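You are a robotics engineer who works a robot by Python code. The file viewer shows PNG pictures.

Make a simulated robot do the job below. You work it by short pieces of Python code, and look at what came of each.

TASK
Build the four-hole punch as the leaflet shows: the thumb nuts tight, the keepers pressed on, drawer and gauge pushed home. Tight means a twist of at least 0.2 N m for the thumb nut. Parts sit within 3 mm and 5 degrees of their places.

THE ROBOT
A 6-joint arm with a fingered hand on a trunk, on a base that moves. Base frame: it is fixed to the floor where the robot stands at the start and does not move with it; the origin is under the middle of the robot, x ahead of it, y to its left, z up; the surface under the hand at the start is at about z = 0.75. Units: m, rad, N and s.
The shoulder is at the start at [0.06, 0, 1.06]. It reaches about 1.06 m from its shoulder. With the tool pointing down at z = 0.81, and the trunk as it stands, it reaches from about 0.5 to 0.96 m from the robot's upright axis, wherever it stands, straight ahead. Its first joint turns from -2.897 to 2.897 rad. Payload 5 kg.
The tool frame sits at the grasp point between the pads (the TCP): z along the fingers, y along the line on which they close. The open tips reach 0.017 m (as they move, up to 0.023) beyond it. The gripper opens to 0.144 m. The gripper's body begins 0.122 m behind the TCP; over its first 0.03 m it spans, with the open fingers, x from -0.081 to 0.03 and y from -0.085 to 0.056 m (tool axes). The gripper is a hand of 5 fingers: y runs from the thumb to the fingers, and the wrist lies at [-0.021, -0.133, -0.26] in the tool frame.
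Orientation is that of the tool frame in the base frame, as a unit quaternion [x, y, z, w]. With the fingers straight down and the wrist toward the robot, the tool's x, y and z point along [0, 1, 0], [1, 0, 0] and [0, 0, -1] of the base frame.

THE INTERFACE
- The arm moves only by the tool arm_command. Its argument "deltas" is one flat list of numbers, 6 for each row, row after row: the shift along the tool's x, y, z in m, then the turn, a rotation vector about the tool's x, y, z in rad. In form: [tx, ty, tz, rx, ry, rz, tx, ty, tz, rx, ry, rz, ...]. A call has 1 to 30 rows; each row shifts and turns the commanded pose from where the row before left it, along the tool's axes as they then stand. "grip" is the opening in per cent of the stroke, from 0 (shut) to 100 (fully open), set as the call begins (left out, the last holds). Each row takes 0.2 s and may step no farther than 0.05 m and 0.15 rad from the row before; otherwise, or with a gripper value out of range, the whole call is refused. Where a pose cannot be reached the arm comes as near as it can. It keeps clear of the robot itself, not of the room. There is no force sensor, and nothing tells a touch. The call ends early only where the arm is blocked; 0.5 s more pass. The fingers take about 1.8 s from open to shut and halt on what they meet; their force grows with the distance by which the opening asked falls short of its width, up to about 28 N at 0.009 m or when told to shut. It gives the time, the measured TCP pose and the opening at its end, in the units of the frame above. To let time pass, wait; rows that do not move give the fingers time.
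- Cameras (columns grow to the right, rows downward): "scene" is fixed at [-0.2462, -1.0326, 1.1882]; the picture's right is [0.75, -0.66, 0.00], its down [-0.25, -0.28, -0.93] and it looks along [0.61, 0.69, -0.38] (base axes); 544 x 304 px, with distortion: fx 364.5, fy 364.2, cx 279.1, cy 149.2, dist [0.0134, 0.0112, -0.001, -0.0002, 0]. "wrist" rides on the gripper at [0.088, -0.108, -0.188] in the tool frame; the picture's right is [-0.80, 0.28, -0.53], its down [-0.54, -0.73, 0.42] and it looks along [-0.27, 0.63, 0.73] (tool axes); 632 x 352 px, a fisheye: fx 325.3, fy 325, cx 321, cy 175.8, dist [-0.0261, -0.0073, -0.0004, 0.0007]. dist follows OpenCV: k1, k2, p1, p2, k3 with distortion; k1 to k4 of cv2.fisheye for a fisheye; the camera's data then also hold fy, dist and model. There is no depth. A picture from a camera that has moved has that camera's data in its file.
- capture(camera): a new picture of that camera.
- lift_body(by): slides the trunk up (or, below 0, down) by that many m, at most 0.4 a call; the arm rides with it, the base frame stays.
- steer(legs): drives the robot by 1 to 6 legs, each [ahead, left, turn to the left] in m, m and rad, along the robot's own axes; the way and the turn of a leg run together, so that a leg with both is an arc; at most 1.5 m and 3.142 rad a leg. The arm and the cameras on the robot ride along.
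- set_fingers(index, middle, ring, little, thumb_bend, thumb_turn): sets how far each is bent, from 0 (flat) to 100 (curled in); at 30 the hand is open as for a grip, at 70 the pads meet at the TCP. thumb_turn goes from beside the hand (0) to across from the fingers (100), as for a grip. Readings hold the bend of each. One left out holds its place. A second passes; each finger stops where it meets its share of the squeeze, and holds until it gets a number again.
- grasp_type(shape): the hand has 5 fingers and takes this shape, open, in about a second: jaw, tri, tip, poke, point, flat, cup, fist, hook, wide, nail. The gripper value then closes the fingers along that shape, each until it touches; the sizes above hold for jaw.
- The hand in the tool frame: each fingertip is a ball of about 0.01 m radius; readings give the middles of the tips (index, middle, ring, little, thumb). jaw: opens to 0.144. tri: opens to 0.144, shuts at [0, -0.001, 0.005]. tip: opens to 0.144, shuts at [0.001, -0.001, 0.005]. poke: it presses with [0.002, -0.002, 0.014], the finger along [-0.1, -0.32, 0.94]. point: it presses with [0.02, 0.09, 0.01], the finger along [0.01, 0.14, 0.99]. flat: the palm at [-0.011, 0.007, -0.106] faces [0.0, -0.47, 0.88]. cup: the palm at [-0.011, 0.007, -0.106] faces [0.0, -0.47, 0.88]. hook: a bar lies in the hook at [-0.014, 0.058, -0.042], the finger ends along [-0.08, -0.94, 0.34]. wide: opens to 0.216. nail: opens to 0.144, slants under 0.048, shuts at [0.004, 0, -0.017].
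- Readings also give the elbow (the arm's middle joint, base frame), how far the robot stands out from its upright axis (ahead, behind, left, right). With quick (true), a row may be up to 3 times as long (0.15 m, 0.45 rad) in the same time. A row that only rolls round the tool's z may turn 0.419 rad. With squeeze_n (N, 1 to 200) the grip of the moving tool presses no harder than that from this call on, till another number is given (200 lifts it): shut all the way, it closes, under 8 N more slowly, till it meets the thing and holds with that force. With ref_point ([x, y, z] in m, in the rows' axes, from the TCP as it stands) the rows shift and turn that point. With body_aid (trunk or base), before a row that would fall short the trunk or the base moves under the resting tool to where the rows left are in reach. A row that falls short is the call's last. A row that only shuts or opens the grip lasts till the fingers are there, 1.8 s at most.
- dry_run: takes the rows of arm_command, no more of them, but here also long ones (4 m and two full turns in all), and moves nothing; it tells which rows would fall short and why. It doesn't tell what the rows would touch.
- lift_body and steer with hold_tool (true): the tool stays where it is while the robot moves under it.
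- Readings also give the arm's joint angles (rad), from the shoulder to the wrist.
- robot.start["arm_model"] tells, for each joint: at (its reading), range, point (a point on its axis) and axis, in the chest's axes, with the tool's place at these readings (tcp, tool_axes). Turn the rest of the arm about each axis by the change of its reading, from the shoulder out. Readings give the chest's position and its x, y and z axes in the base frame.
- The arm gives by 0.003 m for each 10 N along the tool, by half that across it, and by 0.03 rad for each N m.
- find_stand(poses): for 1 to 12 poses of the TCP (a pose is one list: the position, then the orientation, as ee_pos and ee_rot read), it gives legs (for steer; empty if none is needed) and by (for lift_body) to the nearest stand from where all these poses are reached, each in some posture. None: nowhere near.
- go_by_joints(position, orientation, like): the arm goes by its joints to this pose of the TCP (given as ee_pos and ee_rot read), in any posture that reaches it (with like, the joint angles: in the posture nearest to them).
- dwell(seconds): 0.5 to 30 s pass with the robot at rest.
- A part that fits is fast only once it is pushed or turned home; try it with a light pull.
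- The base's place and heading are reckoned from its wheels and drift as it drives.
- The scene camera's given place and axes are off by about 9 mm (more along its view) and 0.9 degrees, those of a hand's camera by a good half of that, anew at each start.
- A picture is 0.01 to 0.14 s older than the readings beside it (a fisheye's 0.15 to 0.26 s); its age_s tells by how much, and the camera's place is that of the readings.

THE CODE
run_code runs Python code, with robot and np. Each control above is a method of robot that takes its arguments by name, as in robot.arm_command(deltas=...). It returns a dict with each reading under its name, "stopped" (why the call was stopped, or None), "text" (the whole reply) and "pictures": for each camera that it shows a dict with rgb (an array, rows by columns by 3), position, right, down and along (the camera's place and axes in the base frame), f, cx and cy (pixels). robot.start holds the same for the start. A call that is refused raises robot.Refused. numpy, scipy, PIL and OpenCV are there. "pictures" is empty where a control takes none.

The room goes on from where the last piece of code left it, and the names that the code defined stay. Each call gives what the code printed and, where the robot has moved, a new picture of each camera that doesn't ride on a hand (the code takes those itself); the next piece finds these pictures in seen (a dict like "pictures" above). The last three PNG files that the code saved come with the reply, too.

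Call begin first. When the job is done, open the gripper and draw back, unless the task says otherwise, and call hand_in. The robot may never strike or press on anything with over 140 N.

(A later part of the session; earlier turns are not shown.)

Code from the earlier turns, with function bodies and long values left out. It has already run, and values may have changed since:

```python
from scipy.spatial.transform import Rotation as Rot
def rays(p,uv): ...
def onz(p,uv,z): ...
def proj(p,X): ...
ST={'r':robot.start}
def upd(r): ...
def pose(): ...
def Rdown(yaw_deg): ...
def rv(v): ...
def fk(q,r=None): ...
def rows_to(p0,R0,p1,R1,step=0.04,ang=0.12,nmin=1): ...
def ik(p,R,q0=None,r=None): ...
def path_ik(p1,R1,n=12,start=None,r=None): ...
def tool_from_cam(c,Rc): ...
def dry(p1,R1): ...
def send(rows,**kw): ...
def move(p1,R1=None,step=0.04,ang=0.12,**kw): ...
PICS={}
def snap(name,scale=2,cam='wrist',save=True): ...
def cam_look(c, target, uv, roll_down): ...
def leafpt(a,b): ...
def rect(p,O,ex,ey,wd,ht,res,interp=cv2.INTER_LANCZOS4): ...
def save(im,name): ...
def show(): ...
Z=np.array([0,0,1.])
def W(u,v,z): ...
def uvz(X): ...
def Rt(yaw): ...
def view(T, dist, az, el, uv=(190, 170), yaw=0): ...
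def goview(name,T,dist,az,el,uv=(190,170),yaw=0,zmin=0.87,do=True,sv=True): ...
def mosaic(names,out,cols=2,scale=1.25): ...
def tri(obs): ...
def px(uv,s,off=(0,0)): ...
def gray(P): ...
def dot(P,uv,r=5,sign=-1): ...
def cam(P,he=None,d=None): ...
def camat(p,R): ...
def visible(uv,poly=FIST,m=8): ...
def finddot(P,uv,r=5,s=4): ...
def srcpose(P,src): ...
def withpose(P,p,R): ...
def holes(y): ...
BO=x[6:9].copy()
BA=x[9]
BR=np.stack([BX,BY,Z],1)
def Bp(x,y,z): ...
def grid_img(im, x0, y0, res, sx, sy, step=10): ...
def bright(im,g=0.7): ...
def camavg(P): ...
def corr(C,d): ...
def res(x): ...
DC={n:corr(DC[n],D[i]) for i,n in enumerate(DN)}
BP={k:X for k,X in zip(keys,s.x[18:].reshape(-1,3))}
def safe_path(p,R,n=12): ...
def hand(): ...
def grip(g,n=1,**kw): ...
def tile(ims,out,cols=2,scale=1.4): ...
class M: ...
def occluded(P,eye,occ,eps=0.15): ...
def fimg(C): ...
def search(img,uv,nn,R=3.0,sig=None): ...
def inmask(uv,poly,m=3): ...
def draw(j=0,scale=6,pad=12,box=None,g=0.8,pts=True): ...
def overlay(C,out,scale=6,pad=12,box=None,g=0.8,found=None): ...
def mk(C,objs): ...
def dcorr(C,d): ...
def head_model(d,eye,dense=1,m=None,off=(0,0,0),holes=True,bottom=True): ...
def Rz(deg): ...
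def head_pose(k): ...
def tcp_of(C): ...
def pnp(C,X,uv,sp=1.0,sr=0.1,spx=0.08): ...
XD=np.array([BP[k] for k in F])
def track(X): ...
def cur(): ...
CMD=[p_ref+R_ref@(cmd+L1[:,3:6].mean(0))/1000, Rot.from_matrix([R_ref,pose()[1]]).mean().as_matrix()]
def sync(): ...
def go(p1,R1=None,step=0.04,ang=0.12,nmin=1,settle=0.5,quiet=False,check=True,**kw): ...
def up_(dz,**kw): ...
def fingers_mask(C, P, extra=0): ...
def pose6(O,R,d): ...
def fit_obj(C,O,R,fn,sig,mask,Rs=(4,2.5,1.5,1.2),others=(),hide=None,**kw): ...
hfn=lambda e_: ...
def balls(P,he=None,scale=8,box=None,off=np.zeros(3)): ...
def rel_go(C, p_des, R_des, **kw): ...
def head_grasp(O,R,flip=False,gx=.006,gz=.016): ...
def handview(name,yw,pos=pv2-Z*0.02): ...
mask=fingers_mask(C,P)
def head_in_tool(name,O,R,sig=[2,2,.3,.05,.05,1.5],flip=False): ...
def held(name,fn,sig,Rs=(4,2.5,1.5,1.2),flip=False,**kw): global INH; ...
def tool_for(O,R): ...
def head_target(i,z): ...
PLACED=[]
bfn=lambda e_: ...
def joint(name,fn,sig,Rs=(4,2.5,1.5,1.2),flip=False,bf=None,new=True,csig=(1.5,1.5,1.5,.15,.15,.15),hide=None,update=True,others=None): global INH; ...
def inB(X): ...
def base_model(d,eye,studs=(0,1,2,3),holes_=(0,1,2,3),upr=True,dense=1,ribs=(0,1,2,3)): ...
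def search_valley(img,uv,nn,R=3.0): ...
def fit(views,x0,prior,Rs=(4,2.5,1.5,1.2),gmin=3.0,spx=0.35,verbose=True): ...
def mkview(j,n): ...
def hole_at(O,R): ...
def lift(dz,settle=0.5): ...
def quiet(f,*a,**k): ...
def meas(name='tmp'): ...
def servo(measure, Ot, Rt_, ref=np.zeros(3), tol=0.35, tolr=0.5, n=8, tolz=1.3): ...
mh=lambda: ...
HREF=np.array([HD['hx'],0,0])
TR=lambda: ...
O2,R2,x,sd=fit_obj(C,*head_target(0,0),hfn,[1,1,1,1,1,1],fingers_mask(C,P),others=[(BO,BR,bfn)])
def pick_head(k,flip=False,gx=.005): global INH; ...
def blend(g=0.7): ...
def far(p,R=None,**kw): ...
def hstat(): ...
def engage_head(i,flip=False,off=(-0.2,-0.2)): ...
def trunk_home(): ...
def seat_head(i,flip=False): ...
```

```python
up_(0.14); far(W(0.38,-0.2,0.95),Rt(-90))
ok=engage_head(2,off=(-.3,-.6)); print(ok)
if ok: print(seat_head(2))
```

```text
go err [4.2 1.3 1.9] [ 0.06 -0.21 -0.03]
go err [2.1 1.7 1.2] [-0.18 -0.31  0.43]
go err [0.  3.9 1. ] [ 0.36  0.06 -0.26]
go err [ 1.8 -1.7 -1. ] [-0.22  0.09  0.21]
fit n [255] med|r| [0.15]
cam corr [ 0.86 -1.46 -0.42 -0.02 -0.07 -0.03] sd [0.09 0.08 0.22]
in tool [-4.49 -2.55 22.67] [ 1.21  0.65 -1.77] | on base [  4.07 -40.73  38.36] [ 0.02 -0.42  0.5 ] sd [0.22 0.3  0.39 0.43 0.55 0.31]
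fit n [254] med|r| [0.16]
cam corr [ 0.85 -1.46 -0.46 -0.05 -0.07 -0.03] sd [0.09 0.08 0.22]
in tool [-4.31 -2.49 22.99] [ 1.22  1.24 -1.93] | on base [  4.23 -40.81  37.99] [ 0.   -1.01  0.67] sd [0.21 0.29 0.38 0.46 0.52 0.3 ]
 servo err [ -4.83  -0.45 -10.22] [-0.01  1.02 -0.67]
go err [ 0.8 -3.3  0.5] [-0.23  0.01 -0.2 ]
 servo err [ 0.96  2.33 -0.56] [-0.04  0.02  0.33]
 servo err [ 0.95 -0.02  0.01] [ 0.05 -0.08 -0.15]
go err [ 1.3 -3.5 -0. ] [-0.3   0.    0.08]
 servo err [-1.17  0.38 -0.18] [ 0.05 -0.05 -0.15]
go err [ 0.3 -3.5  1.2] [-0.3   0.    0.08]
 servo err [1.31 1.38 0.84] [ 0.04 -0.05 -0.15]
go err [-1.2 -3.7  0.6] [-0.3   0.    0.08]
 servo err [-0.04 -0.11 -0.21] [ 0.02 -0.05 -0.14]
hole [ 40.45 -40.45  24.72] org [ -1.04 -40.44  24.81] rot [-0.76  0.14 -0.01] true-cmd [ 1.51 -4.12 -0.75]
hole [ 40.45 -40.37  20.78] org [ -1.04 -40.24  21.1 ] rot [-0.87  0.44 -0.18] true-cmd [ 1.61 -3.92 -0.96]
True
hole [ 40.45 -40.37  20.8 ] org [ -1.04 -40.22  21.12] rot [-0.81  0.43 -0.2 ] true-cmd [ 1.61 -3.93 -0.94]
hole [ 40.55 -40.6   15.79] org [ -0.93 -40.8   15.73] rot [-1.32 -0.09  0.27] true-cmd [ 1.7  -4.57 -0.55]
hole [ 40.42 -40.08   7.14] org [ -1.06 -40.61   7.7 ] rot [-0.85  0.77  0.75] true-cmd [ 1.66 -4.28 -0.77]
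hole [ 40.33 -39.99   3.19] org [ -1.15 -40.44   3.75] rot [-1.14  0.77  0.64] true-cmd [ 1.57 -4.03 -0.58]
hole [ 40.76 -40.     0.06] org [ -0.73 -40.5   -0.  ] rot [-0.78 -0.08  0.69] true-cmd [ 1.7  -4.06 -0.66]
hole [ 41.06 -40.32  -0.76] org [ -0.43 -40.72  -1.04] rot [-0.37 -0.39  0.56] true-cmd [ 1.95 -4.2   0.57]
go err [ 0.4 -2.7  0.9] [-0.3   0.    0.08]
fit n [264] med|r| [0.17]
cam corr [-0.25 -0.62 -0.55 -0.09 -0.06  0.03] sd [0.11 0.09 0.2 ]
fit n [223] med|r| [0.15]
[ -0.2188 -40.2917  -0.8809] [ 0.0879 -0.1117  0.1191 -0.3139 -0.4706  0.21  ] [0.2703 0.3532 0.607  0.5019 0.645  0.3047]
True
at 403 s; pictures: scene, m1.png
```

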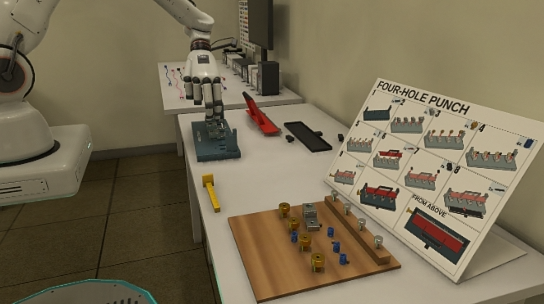

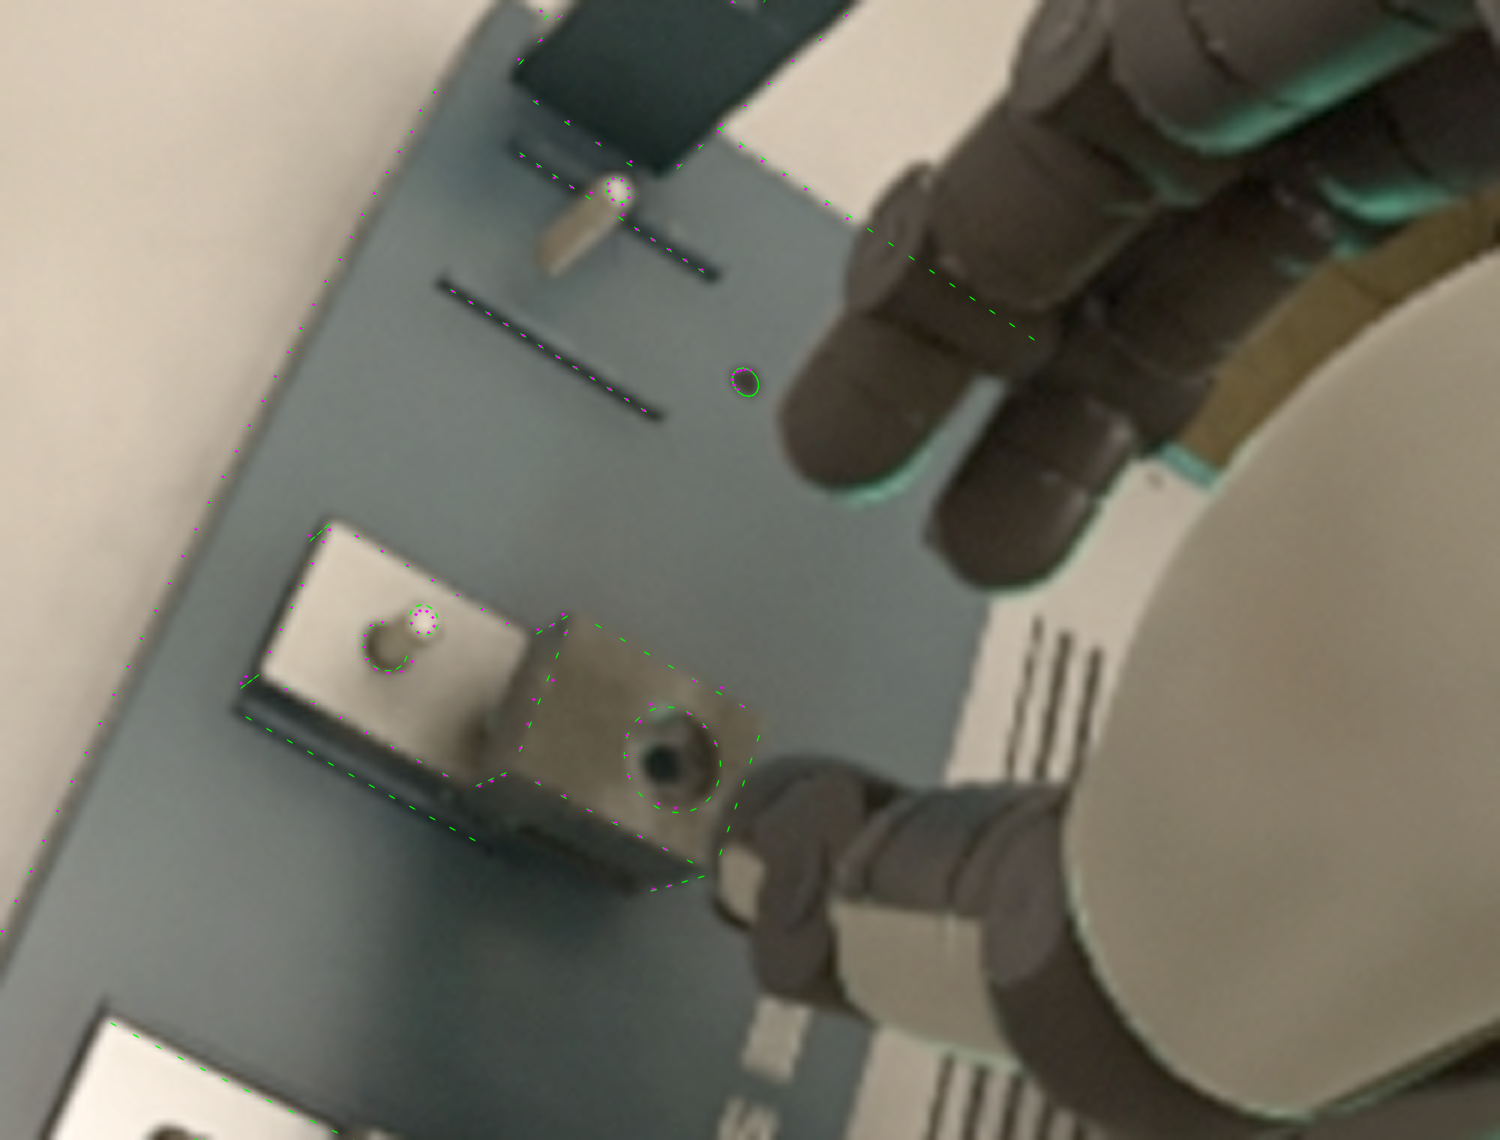

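```python
ND=dict(R=12.,H=29.,h1=15.,r=6.,rh=3.)
def nut_model(d,eye,n=24):
    m=M(); m.cyl((0,0,0),d['R'],d['h1'],d['H'],eye,n,4,'nh'); m.cyl((0,0,0),d['r'],0,d['h1'],eye,16,4,'nn',top=False); m.circ((0,0,d['H']),d['rh'],12,'nhole'); return m.done()
SD=dict(R=6.,H=20.,r=4.)
def spring_model(d,eye):
    m=M(); m.cyl((0,0,0),d['R'],0,d['H'],eye,20,6,'sp'); m.circ((0,0,d['H']),d['r'],12,'sin'); return m.done()
PD=dict(R=7.,hh=12.,r=3.,L=22.)   # origin at the top of the head
def pin_model(d,eye,bot=False):
    m=M(); m.cyl((0,0,0),d['R'],-d['hh'],0,eye,20,4,'ph'); m.cyl((0,0,0),d['r'],-d['L'],-d['hh'],eye,10,5,'ps',top=False,bot=bot); return m.done()
for n in('t0',): 
    P=PICS[n]; C=camavg(P); uv=np.array([finddot(P,a,5,3) for a in proj(C,XD)]); DC[n]=pnp(C,XD,uv,1,0.1,0.3)[0]
DN=['d1','d2','d3','t0']; I3=np.eye(3)
def fitset(D0,model,keys,z0,fixz=False,Rs=(3,2,1.3)):
    dk=list(D0); nd=len(dk); p0=np.ravel([BP[k][:2]*1000 for k in keys]); n2=len(p0)
    def mkv(j,n):
        def v(x):
            d=dict(zip(dk,x)); return dcorr(DC[n],x[nd+n2+1+6*j:]),[(np.r_[a,x[nd+n2]]/1000,I3,lambda e_:model(d,e_)) for a in x[nd:nd+n2].reshape(-1,2)],None
        v.dep=set(range(nd+n2+1))|set(range(nd+n2+1+6*j,nd+n2+7+6*j)); return v
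    x0=np.r_[[D0[k] for k in dk],p0,z0,np.zeros(6*len(DN))]; sg=np.r_[[3]*(nd+n2),0.3 if fixz else 3,np.tile([.2,.2,.2,.04,.04,.04],len(DN))]
    x,sd=fit([mkv(j,n) for j,n in enumerate(DN)],x0,lambda x:(x-x0)/sg,Rs=Rs)
    print({k:(round(float(a),2),round(float(b),2)) for k,a,b in zip(dk,x,sd)},'z',x[nd+n2].round(2),sd[nd+n2].round(2)); D0.update(dict(zip(dk,x)))
    X=np.c_[x[nd:nd+n2].reshape(-1,2),np.full(n2//2,x[nd+n2])]/1000; print((uvz(X)*1000).round(1)); return X
NX=fitset(ND,nut_model,['N1','N2','N3','N4'],759.5); a=draw(3,5)
SX=fitset(SD,spring_model,['S1','S2','S3','S4'],759.5); b=draw(3,6)
PX=fitset(PD,pin_model,['P1','P2','P3','P4'],802); c=draw(3,5)
save(a,'m0');save(b,'m1');save(c,'m2')
```

```text
fit n [228, 251, 249, 251] med|r| [0.22, 0.3, 0.23, 0.25]
{'R': (11.93, 0.03), 'H': (27.2, 0.26), 'h1': (15.19, 0.28), 'r': (6.96, 0.12), 'rh': (3.17, 0.03)} z 760.5 0.48
[[ 418.6 -404.7  760.5]
 [ 418.1 -465.1  760.5]
 [ 417.7 -525.5  760.5]
 [ 417.1 -585.9  760.5]]
fit n [211, 217, 217, 214] med|r| [0.45, 0.29, 0.33, 0.32]
{'R': (5.79, 0.03), 'H': (18.36, 0.12), 'r': (4.66, 0.04)} z 761.63 0.44
[[ 483.3 -503.6  761.6]
 [ 472.4 -550.8  761.6]
 [ 467.6 -585.2  761.6]
 [ 407.5 -495.5  761.6]]
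fit n [154, 170, 165, 166] med|r| [0.26, 0.14, 0.15, 0.2]
{'R': (7.86, 0.03), 'hh': (8.25, 0.1), 'r': (2.88, 0.1), 'L': (22.0, 3.0)} z 801.22 0.41
[[ 539.7 -405.9  801.2]
 [ 539.2 -466.3  801.2]
 [ 538.6 -526.7  801.2]
 [ 538.  -587.   801.2]]
at 403 s; pictures: m0.png, m1.png, m2.png
```

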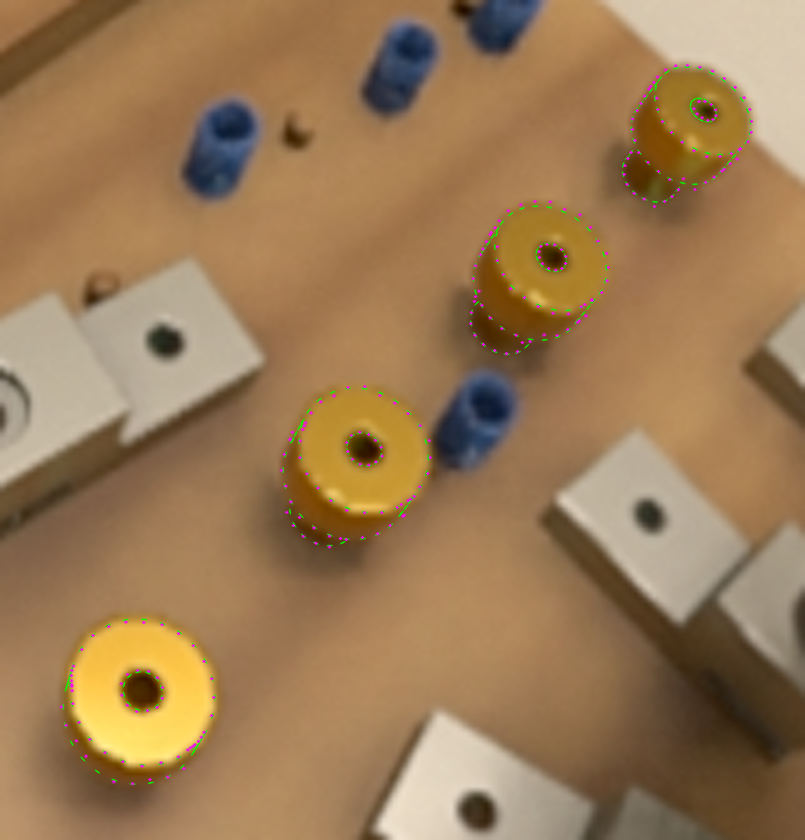

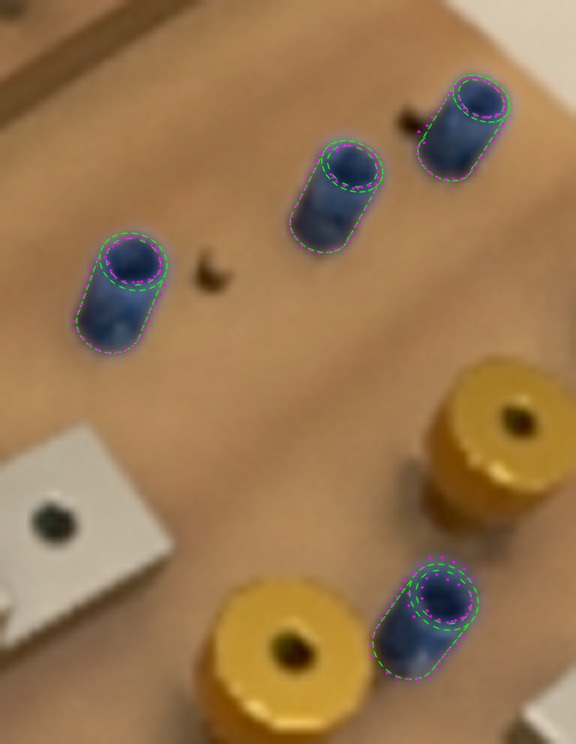

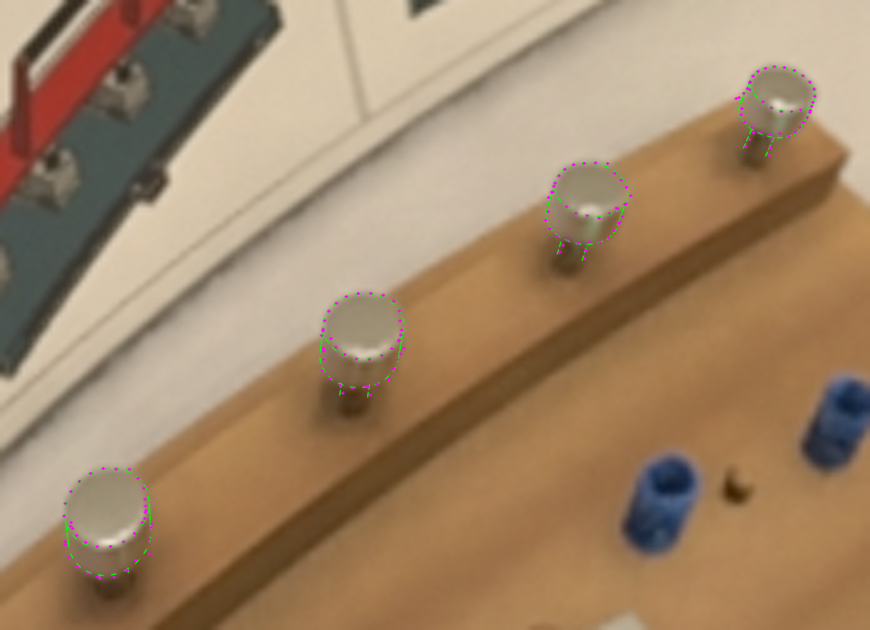

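```python
up_(0.10); far(W(0.38,-0.2,0.95),Rt(-50))
O,Rh=head_pose(3)
def gD(O,R):
    pg,Rg=head_grasp(O,R,True,.006); return pg+Rg@np.array([0,.001,-.0015]),Rg
pg,Rg=gD(O,Rh); far(np.r_[pg[:2],0.93],Rg); grip(21); far(pg+Z*0.045,Rg)
P=snap('t1'); C=camavg(P); mask=fingers_mask(C,P)
O2,R2,x,sd=fit_obj(C,O,Rh,hfn,[2,2,.3,.05,.05,3],mask,Rs=(5,4,2.5,1.5,1.2)); print(x); hand()
save(draw(0,6,pad=30),'m1')
```

```text
go err [-2.  -5.3 -1.7] [-0.16  0.09  0.08]
go err [ 0.5 -2.6  0.7] [-0.36  0.06 -0.06]
go err [ 0.9 -5.  -1.3] [ 0.15 -0.31  0.08]
Traceback (most recent call last):
  File "code56", line 6, in <module>
    pg,Rg=gD(O,Rh); far(np.r_[pg[:2],0.93],Rg); grip(21); far(pg+Z*0.045,Rg)
                                                          ~~~^^^^^^^^^^^^^^^
  File "code51", line 4, in far
    def far(p,R=None,**kw): r=go(p,R,**kw); blend(); return r
                              ~~^^^^^^^^^^
  File "code34", line 10, in go
    if e_>0.001 or q5<0.3: raise RuntimeError('path bad %s %s %s %s'%(e_,q5,j,q))
                           ^^^^^^^^^^^^^^^^^^^^^^^^^^^^^^^^^^^^^^^^^^^^^^^^^^^^^^
RuntimeError: path bad 0.0 0.29 0.05 [ 0.529   0.5243  0.      1.808   0.7011  0.2941 -1.0732]
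at 411 s; pictures: scene
```

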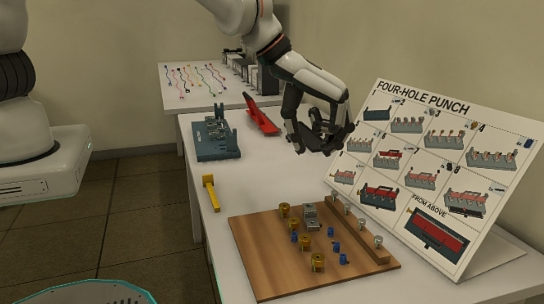

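```python
def ik_at(p,R,dz=0,q0=None):
    r=dict(ST['r']); r['chest position']=list(np.array(r['chest position'])+[0,0,dz]); return ik(p,R,q0,r)
for dz in (0,-.08,-.15,-.22):
    print(dz)
    for nm,(p,R) in dict(D=(pg,Rg),flip3=(Bp(5,-120,20),Rdown(-np.degrees(BA)+90)),n0=(Bp(41,120,40),Rdown(-np.degrees(BA))),l0=(Bp(0,120,30),Rdown(-np.degrees(BA)-90)),p4=(PX[3],Rt(-90))).items():
        r=dict(ST['r']); r['chest position']=list(np.array(r['chest position'])+[0,0,dz]); q0=ik_at(*pose(),dz)[0]
        print('  ',nm,path_ik(p,R,14,start=(*pose(),q0),r=r))
```

```text
0
   D (array([ 0.529 ,  0.6068,  0.    ,  1.8108,  1.0099,  0.2338, -1.3591]), np.float64(0.0), np.float64(0.08))
   flip3 (array([-0.0238,  0.4721,  0.    ,  1.9998,  0.6536,  0.9962, -2.4451]), np.float64(0.0), np.float64(0.24))
   n0 (array([-0.7677,  0.5411,  0.    ,  1.8187, -1.1821,  0.6355,  1.4966]), np.float64(0.0), np.float64(0.4))
   l0 (array([-0.8432,  0.9762,  0.    ,  1.0788, -1.0341,  1.9776,  1.9104]), np.float64(0.0), np.float64(0.61))
   p4 (array([ 0.4423,  1.0356,  0.    ,  0.9813, -1.0332,  1.1178,  1.208 ]), np.float64(0.0), np.float64(0.27))
-0.08
   D (array([ 0.5289,  0.4661,  0.    ,  1.7964,  0.5297,  0.3563, -0.9273]), np.float64(0.0), np.float64(0.04))
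   flip3 (array([-0.024 ,  0.3204,  0.    ,  1.9777,  0.5081,  1.1318, -2.319 ]), np.float64(0.0), np.float64(0.19))
   n0 (array([-0.7679,  0.4116,  0.    ,  1.7862, -1.023 ,  0.7509,  1.2351]), np.float64(0.0), np.float64(0.23))
   l0 (array([-0.8434,  0.8814,  0.    ,  1.043 , -1.1419,  2.1603,  1.7585]), np.float64(0.0), np.float64(0.43))
   p4 (array([ 0.4422,  0.9426,  0.    ,  0.9464, -1.0191,  1.2367,  1.0712]), np.float64(0.0), np.float64(0.2))
-0.15
   D (array([ 0.5289,  0.3676,  0.    ,  1.7481,  0.3019,  0.5046, -0.7629]), np.float64(0.0), np.float64(0.03))
   flip3 (array([-0.0242,  0.2154,  0.    ,  1.9222,  0.3932,  1.271 , -2.2324]), np.float64(0.0), np.float64(0.17))
   n0 (array([-0.7681,  0.3249,  0.    ,  1.722 , -0.9352,  0.8799,  1.0363]), np.float64(0.0), np.float64(0.18))
   l0 (array([-0.8435,  0.8292,  0.    ,  0.9599, -1.2916,  2.3719,  1.5675]), np.float64(0.0), np.float64(0.36))
   p4 (array([ 0.4422,  0.8949,  0.    ,  0.8579, -1.0235,  1.3703,  0.9321]), np.float64(0.0), np.float64(0.17))
-0.22
   D (array([ 0.5288,  0.2955,  0.    ,  1.6661,  0.1544,  0.672 , -0.6903]), np.float64(0.0), np.float64(0.03))
   flip3 (array([-0.0244,  0.1401,  0.    ,  1.8337,  0.2894,  1.424 , -2.1673]), np.float64(0.0), np.float64(0.15))
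   n0 (array([-0.7682,  0.2659,  0.    ,  1.6239, -0.8891,  1.0284,  0.8606]), np.float64(0.0), np.float64(0.15))
   l0 (array([-0.8437,  0.8158,  0.    ,  0.8125, -1.5701,  2.6941,  1.2448]), np.float64(0.0), np.float64(0.31))
   p4 (array([ 0.4421,  0.8934,  0.    ,  0.6903, -1.054 ,  1.5448,  0.7629]), np.float64(0.0), np.float64(0.15))
at 411 s; pictures: none, as the robot has not moved
```

```python
go(W(0.42,-0.40,1.07),Rt(-13)); lift(-0.12); blend(); HOME=0.241
def trunk_home():
    d=TR()[1]-HOME
    if abs(d)>0.001: lift(d)
print(TR())
far(np.r_[pg[:2],0.90],Rg); far(pg+Z*0.045,Rg)
P=snap('t1'); C=camavg(P); mask=fingers_mask(C,P)
O2,R2,x,sd=fit_obj(C,O,Rh,hfn,[2,2,.3,.05,.05,3],mask,Rs=(5,4,2.5,1.5,1.2)); print(x); hand()
save(draw(0,6,pad=30),'m1')
```

```text
go err [-3.6 -0.4 -0.9] [ 0.    0.   -0.01]
[-0.349, 0.241]
go err [-1.7 -1.   2.5] [-0.    0.26  0.23]
go err [ 0.2  0.3 -0.4] [-0.05 -0.15 -0.28]
fit n [34] med|r| [0.2]
[ 2.4788 -0.6703  0.0583  0.002   0.0016  0.816 ]
tri 0.0305 [62.0, 62.0, 95.0, 96.0, 61.0, 100.0] [[12.0, 25.0, 5.3], [-12.9, 25.5, 6.3], [-34.7, -9.3, -78.4], [-51.5, -10.5, -88.3], [-0.8, -26.7, 3.5]]
at 418 s; pictures: scene, t1.png, m1.png
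```

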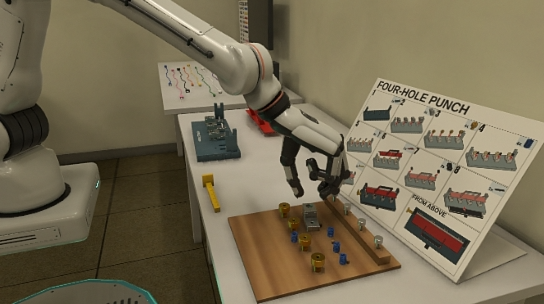

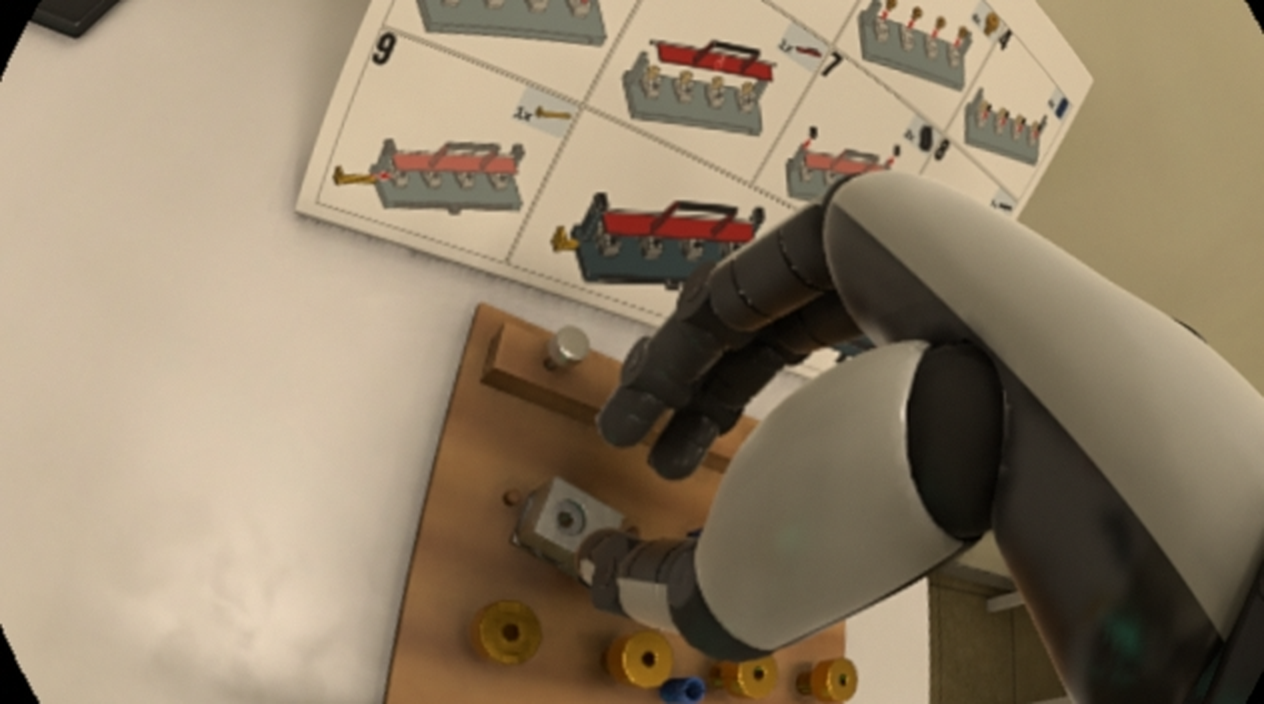

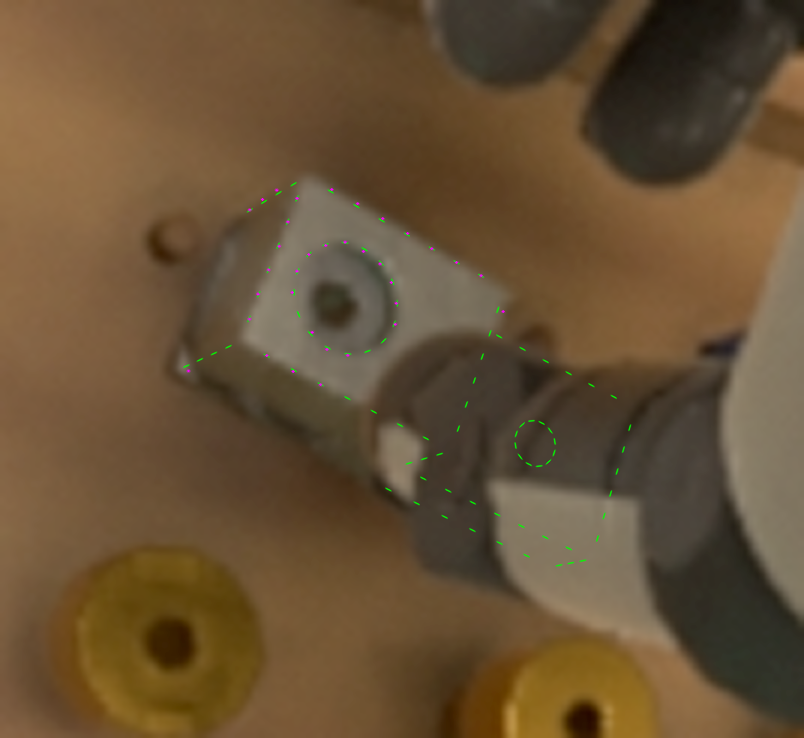

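```python
pg,Rg=gD(O2,R2); rel_go(C,pg+Z*0.015,Rg,step=0.01)
C,O2,R2=head_in_tool('t2',O2,R2,flip=True); pg,Rg=gD(O2,R2); p,R=tcp_of(C); d=pg-p; print(d)
go(CMD[0]+d*[1,1,0]+Z*0.002); 
for dz in (-0.009,d[2]+0.007):
    lift(dz); C,O2,R2=head_in_tool('t2',O2,R2,flip=True); hand(); print((pose()[0]-CMD[0])*1000)
save(draw(0,6,pad=50),'m1')
```

```text
go err [ 2.4  0.2 -0.9] [ 0.15  0.07 -0.14]
fit n [40] med|r| [0.23]
head in tool [ 4.52 -2.03 37.7 ] [-0.15 -0.02 -0.04] sd [0.14 0.18 0.29 0.05 0.05 0.37]
[-0.0011 -0.001  -0.0147]
go err [ 2.1  0.8 -0.2] [ 0.15  0.07 -0.14]
fit n [32] med|r| [0.16]
head in tool [ 7.13 -2.15 29.65] [-0.18 -0.05  0.35] sd [0.14 0.18 0.29 0.05 0.05 0.35]
tri 0.0305 [62.0, 62.0, 95.0, 96.0, 61.0, 100.0] [[12.0, 25.0, 5.3], [-12.9, 25.5, 6.3], [-34.7, -9.3, -78.4], [-51.5, -10.5, -88.3], [-0.8, -26.7, 3.5]]
[ 2.3523 -0.239  -1.653 ]
fit n [33] med|r| [0.29]
head in tool [ 6.67 -1.37 23.34] [-0.16 -0.03  0.25] sd [0.15 0.19 0.29 0.05 0.05 0.42]
tri 0.0305 [62.0, 62.0, 95.0, 96.0, 61.0, 100.0] [[12.0, 25.0, 5.3], [-12.9, 25.5, 6.3], [-34.7, -9.3, -78.4], [-51.5, -10.5, -88.3], [-0.8, -26.7, 3.5]]
[ 1.3523  0.261  -0.3577]
at 423 s; pictures: scene, m1.png
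```

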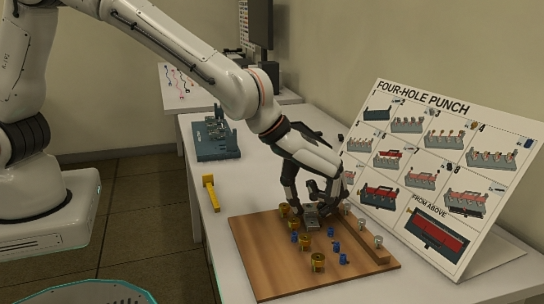

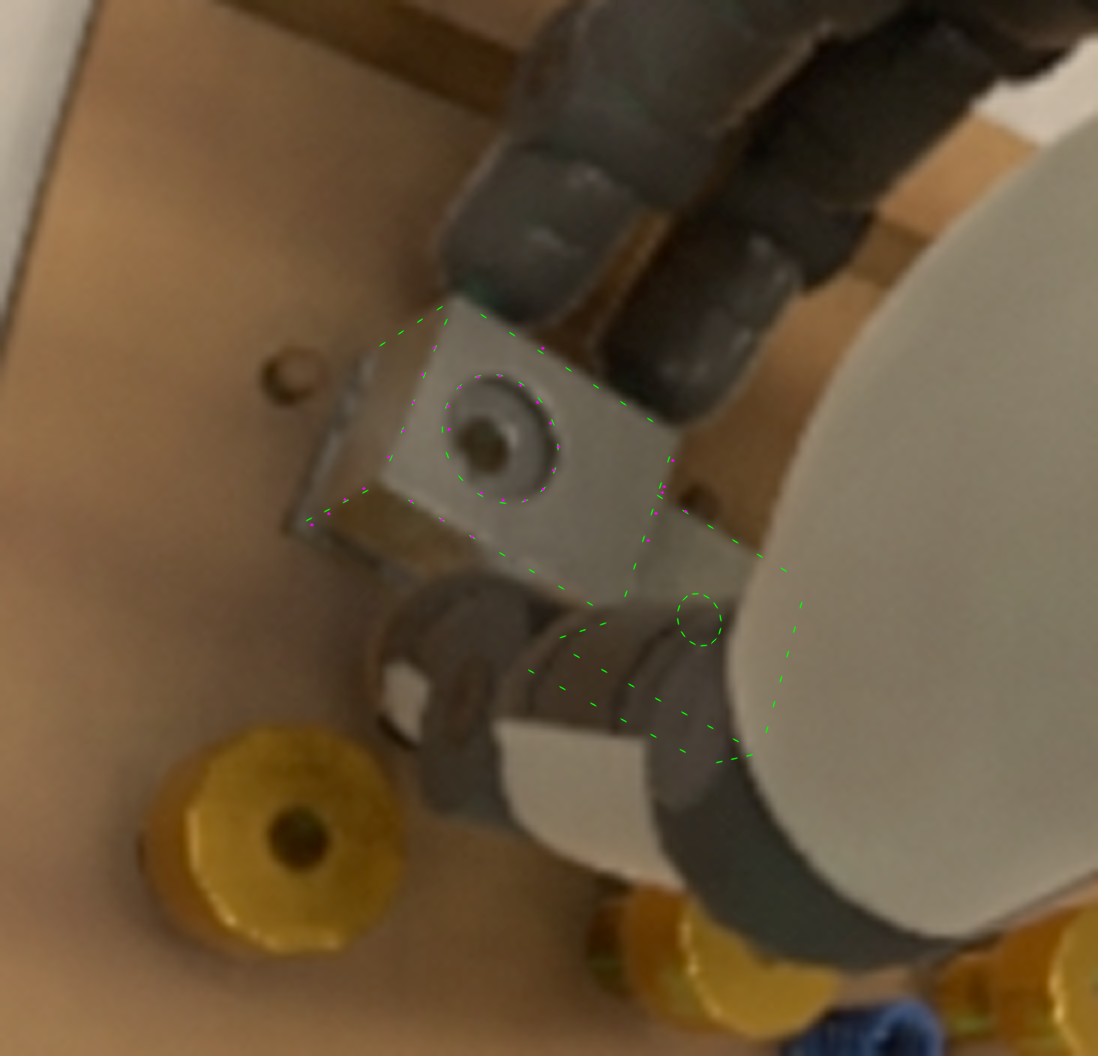

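```python
grip(0,squeeze_n=20); upd(robot.dwell(seconds=.5)); hand()
C,O2,R2=head_in_tool('t3',O2,R2,flip=True); p,R=tcp_of(C); INH=(R.T@(O2-p),R.T@R2)
lift(0.03); trunk_home(); held('t4',hfn,[.5,.5,.5,1,1,1],flip=True); hand()
up_(0.13); far(W(0.42,-0.2,0.95),Rt(40))
O,R=head_target(3,40); far(*tool_for(O+Z*.07,R)); far(*tool_for(O,R))
joint('t5',hfn,[.5,.5,.5,1,1,1],flip=True); save(draw(0,4,g=.7),'m1'); print(ST['r']['joint angles'])
```

```text
tri 0.0211 [64.0, 65.0, 100.0, 100.0, 64.0, 100.0] [[12.0, 20.3, 4.5], [-12.6, 19.1, 6.5], [-35.6, -9.0, -90.8], [-51.7, -7.2, -99.0], [-0.2, -22.3, 4.2]]
fit n [17] med|r| [0.24]
head in tool [ 6.55  0.92 23.05] [-0.18  0.02  2.4 ] sd [0.17 0.21 0.3  0.05 0.05 0.45]
fit n [18] med|r| [0.21]
in tool [ 6.34  1.   22.91] rot [-0.31  0.39  2.47] sd [0.33 0.33 0.42 0.6  0.6  0.54]
tri 0.021 [64.0, 65.0, 100.0, 100.0, 64.0, 100.0] [[12.0, 20.3, 4.5], [-12.6, 19.1, 6.5], [-35.0, -7.2, -92.7], [-52.2, -6.7, -99.8], [-0.2, -22.3, 4.2]]
go err [ 2.5  3.4 -2.1] [-0.01  0.12 -0.03]
go err [ 0.5 -1.5 -1.5] [0.16 0.02 0.08]
go err [-0.3  1.2  0. ] [-0.16  0.11 -0.01]
go err [0.4 2.9 0.5] [ 0.26 -0.1  -0.01]
fit n [202] med|r| [0.31]
cam corr [-0.43  0.65 -2.2   0.1  -0.    0.19] sd [0.18 0.08 0.34]
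in tool [ 7.    1.39 22.97] [-0.   -0.13  3.5 ] | on base [  -2.18 -118.17   38.37] [ 0.04 -0.48 -0.85] sd [0.34 0.34 0.44 0.69 0.67 0.59]
[-0.023, 0.213, 0.0, 1.895, 0.358, 1.325, -2.265]
at 436 s; pictures: scene, m1.png
```

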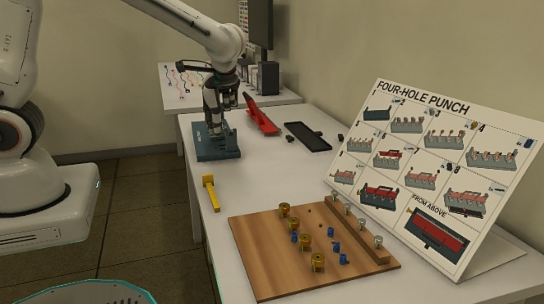

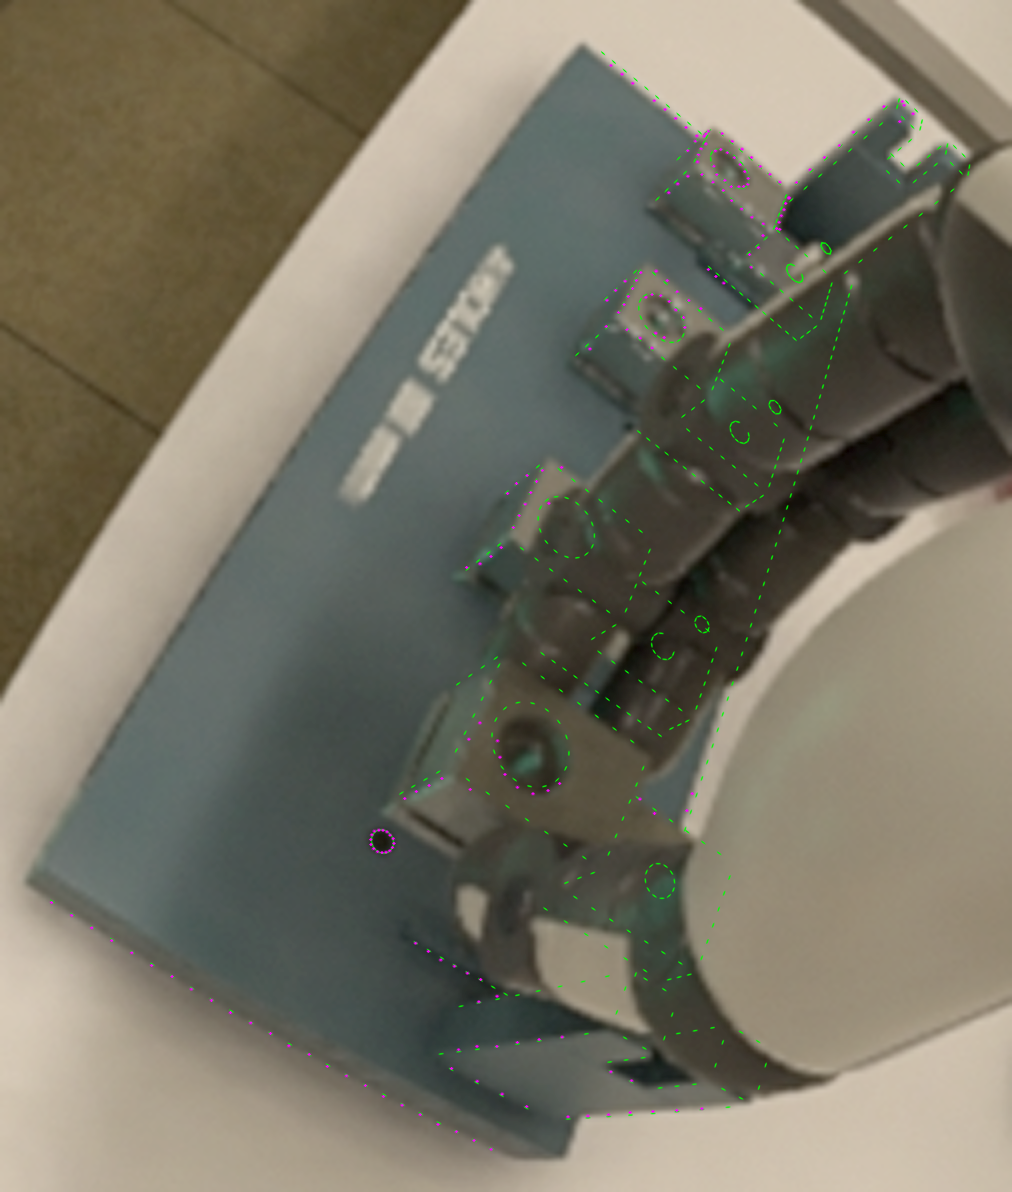

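```python
far(CMD[0]+Z*0.08)
Ot=W(0.42,-0.20,0.7546); Rtg=Rz(-23.5-20)
far(*tool_for(Ot+Z*0.13,Rtg)); far(*tool_for(Ot+Z*0.03,Rtg)); go(*tool_for(Ot+Z*0.010,Rtg))
def zs(): return ST['r']['t'],round((srcpose(snap('tmp',save=False),'avg')[0]-CMD[0])[2]*1000,1),round((cur()[0]-CMD[0])[2]*1000,1),ST['r']['chest axes'][2],ST['r']['joint angles']
print(zs())
for i in range(6): lift(-0.002); print(round((CMD[0]+CMD[1]@INH[0])[2],4),zs())
snap('t6')
```

```text
go err [-2.7  0.3 -0.2] [ 0.19 -0.05  0.11]
go err [ 3.6 -4.1 -2.3] [-0.09 -0.1   0.12]
go err [-2.3  1.8  3.5] [-0.09 -0.1   0.12]
go err [-0.1  2.5 -0.3] [-0.19 -0.06  0.01]
(442.2, np.float64(-0.0), np.float64(-0.0), [0.0012, -0.0005, 1.0], [0.339, 0.482, 0.0, 1.655, 0.328, 1.367, -2.36])
0.7626 (443.3, np.float64(-1.5), np.float64(-0.3), [0.0012, -0.0005, 1.0], [0.339, 0.485, 0.0, 1.656, 0.33, 1.361, -2.361])
0.7606 (444.6, np.float64(-0.0), np.float64(-0.2), [0.0012, -0.0005, 1.0], [0.339, 0.483, 0.0, 1.655, 0.328, 1.367, -2.36])
0.7586 (445.8, np.float64(0.4), np.float64(-0.0), [0.0012, -0.0005, 1.0], [0.339, 0.485, 0.0, 1.656, 0.33, 1.361, -2.361])
0.7566 (447.1, np.float64(-0.3), np.float64(0.8), [0.0012, -0.0005, 1.0], [0.34, 0.483, 0.0, 1.655, 0.328, 1.365, -2.361])
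0.7546 (448.4, np.float64(-0.8), np.float64(-0.6), [0.0012, -0.0005, 1.0], [0.339, 0.482, 0.0, 1.655, 0.328, 1.367, -2.36])
0.7526 (449.7, np.float64(-0.1), np.float64(-0.3), [0.0011, -0.0005, 1.0], [0.34, 0.485, 0.0, 1.655, 0.33, 1.363, -2.361])
at 450 s; pictures: scene, t6.png
```

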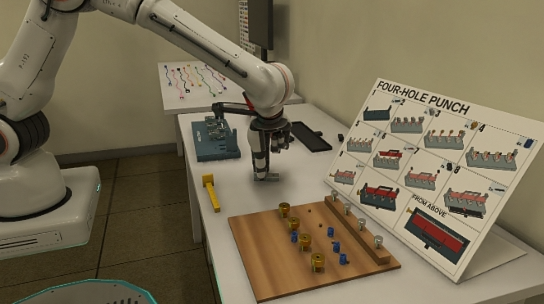

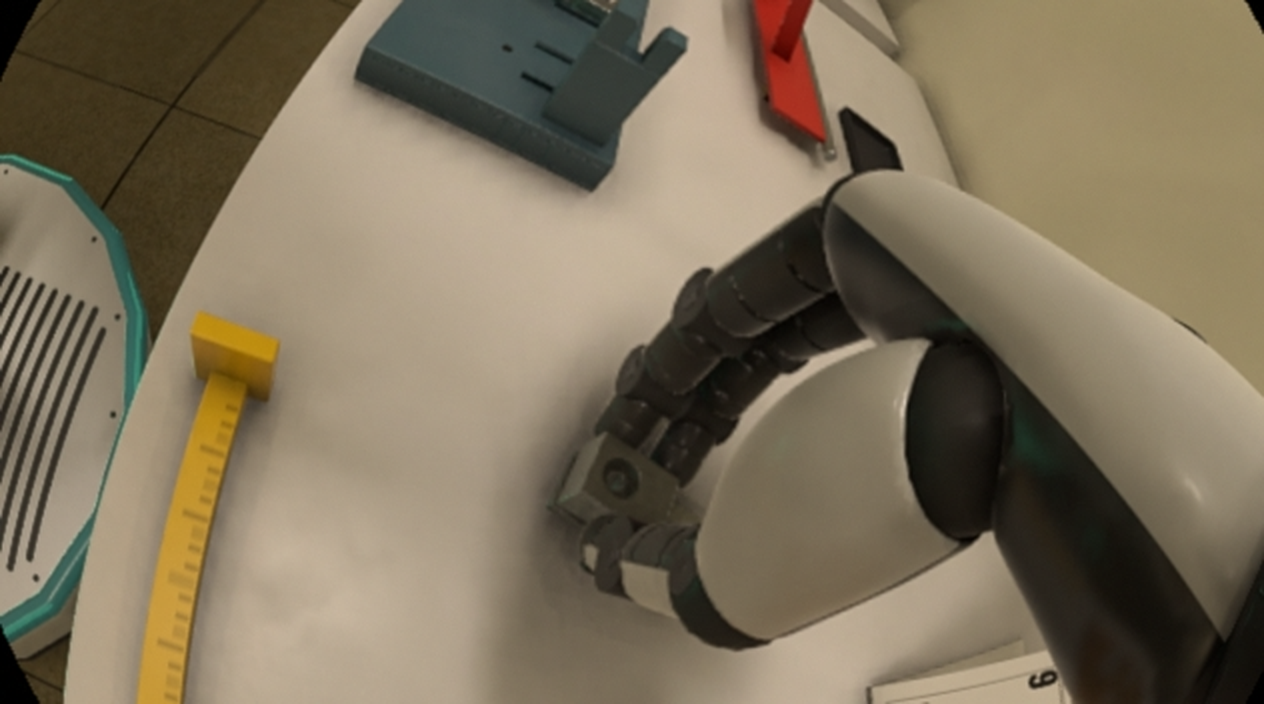

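```python
def jz():
    # TCP height from the joints alone (chest fixed): rises when something pushes the hand up
    r=dict(ST['r']); r['chest position']=[0,0,0]; r['chest axes']=np.eye(3); return fk(r['joint angles'],r)[0][2]*1000
z0=jz()
for i in range(5):
    lift(-0.0015); print(round((CMD[0]+CMD[1]@INH[0])[2],4),round(jz()-z0,2),zs())
    if jz()-z0>1.0: break
```

```text
0.7511 2.35 (450.9, np.float64(1.1), np.float64(1.2), [0.001, -0.0005, 1.0], [0.34, 0.482, 0.0, 1.653, 0.326, 1.368, -2.36])
at 451 s; pictures: scene
```

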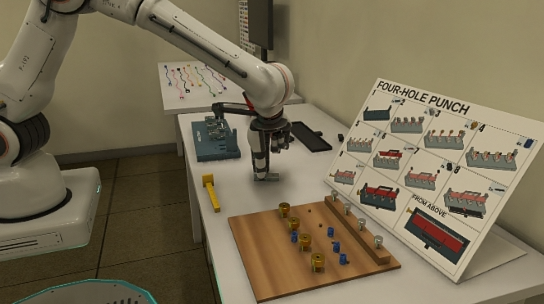

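```python
Ot=CMD[0]+CMD[1]@INH[0]; Ot[2]=0.7526
grip(24); upd(robot.dwell(seconds=.5)); trunk_home(); up_(0.05,step=.01); up_(0.08)
def gL(O,R,gx=.0035,gz=.018):
    Rg=Rdown(np.degrees(np.arctan2(R[1,0],R[0,0]))-90)@rv([0,np.radians(12),0]); return O+R@np.array([gx,0,gz])-Rg@np.array([0,-.0008,.0055]),Rg
pg,Rg=gL(Ot,Rtg)
far(np.r_[pg[:2],0.92],Rt(-20)); far(np.r_[pg[:2],0.90],Rg); far(pg+Z*0.04,Rg)
P=snap('t1',save=False); C=camavg(P); mask=fingers_mask(C,P)
O2,R2,x,sd=fit_obj(C,Ot,Rtg,hfn,[3,3,.5,.05,.05,3],mask,Rs=(6,4,2.5,1.5,1.2)); print(x); hand()
save(draw(0,6,pad=30),'m1')
```

```text
go err [ 0.1 -0.3 -2.4] [-0.19 -0.06  0.01]
go err [-1.7 -0.  -3.1] [-0.09 -0.1   0.01]
go err [ 0.   0.8 -0.5] [-0.21 -0.09 -0.09]
go err [-1.3  1.8 -0.6] [-0.15  0.32 -0.07]
go err [-0.5  1.5 -1.3] [ 0.28  0.13 -0.18]
fit n [41] med|r| [0.28]
[-0.3336 -0.9853 -0.0616  0.0058  0.0013  1.8989]
tri 0.0332 [60.0, 60.0, 95.0, 96.0, 61.0, 100.0] [[12.1, 27.5, 6.2], [-12.9, 27.9, 5.9], [-36.3, -10.2, -77.5], [-51.6, -12.4, -88.6], [0.3, -28.5, 4.5]]
at 467 s; pictures: scene, m1.png
```

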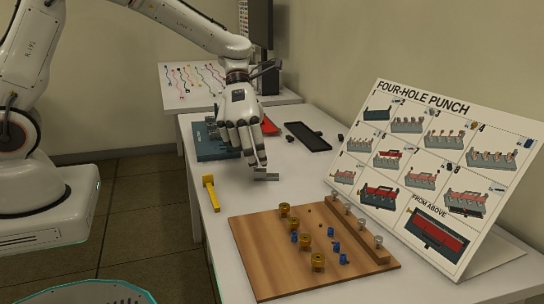

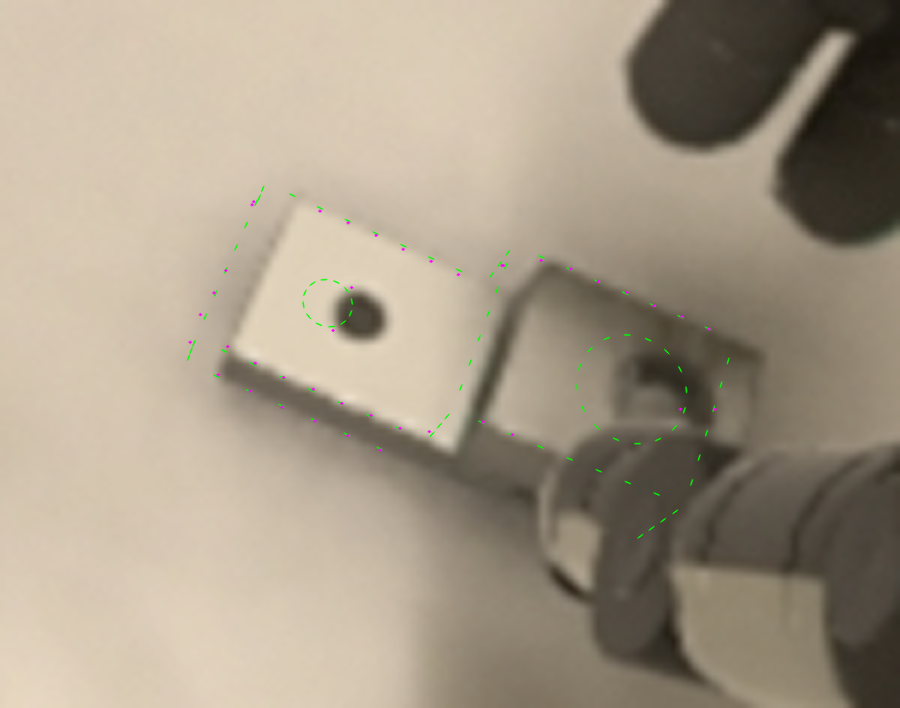

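```python
O2,R2,x,sd=fit_obj(C,O2-R2[:,0]*.0048,R2,hfn,[3,3,.5,.05,.05,3],mask); print(x); im0=draw(0,5,pad=30)
pg,Rg=gL(O2,R2); rel_go(C,pg+Z*.012,Rg,step=.01)
C,O2,R2=head_in_tool('t2',O2,R2); pg,Rg=gL(O2,R2); p,R=tcp_of(C); d=pg-p; print(d)
go(CMD[0]+d*[1,1,0]+Z*0.002); z0=jz(); lift(d[2]-0.002); print(jz()-z0)
C,O2,R2=head_in_tool('t2',O2,R2); p,R=tcp_of(C); print('pinch in head',R2.T@(p+R@[0,-.0008,.0055]-O2)*1000)
tile([im0,draw(0,5,pad=30)],'m1',scale=1)
```

```text
fit n [78] med|r| [0.27]
[-0.0534 -0.2151 -0.632   0.0063  0.0163 -0.0982]
go err [ 1.5 -2.6  1.2] [-0.29 -0.23  0.01]
fit n [77] med|r| [0.27]
head in tool [-12.62   0.14  35.1 ] [  0.16 -12.5   -0.01] sd [0.07 0.17 0.26 0.05 0.05 0.18]
[-0.0025  0.0008 -0.0136]
go err [ 2.2 -0.8  1. ] [-0.29 -0.23  0.01]
-3.2218232213774343
fit n [82] med|r| [0.29]
head in tool [-6.87 -1.65 22.35] [  0.16 -12.44  -0.09] sd [0.07 0.16 0.26 0.05 0.05 0.16]
pinch in head [ 3.0771 -0.8077 17.938 ]
at 470 s; pictures: scene, m1.png
```

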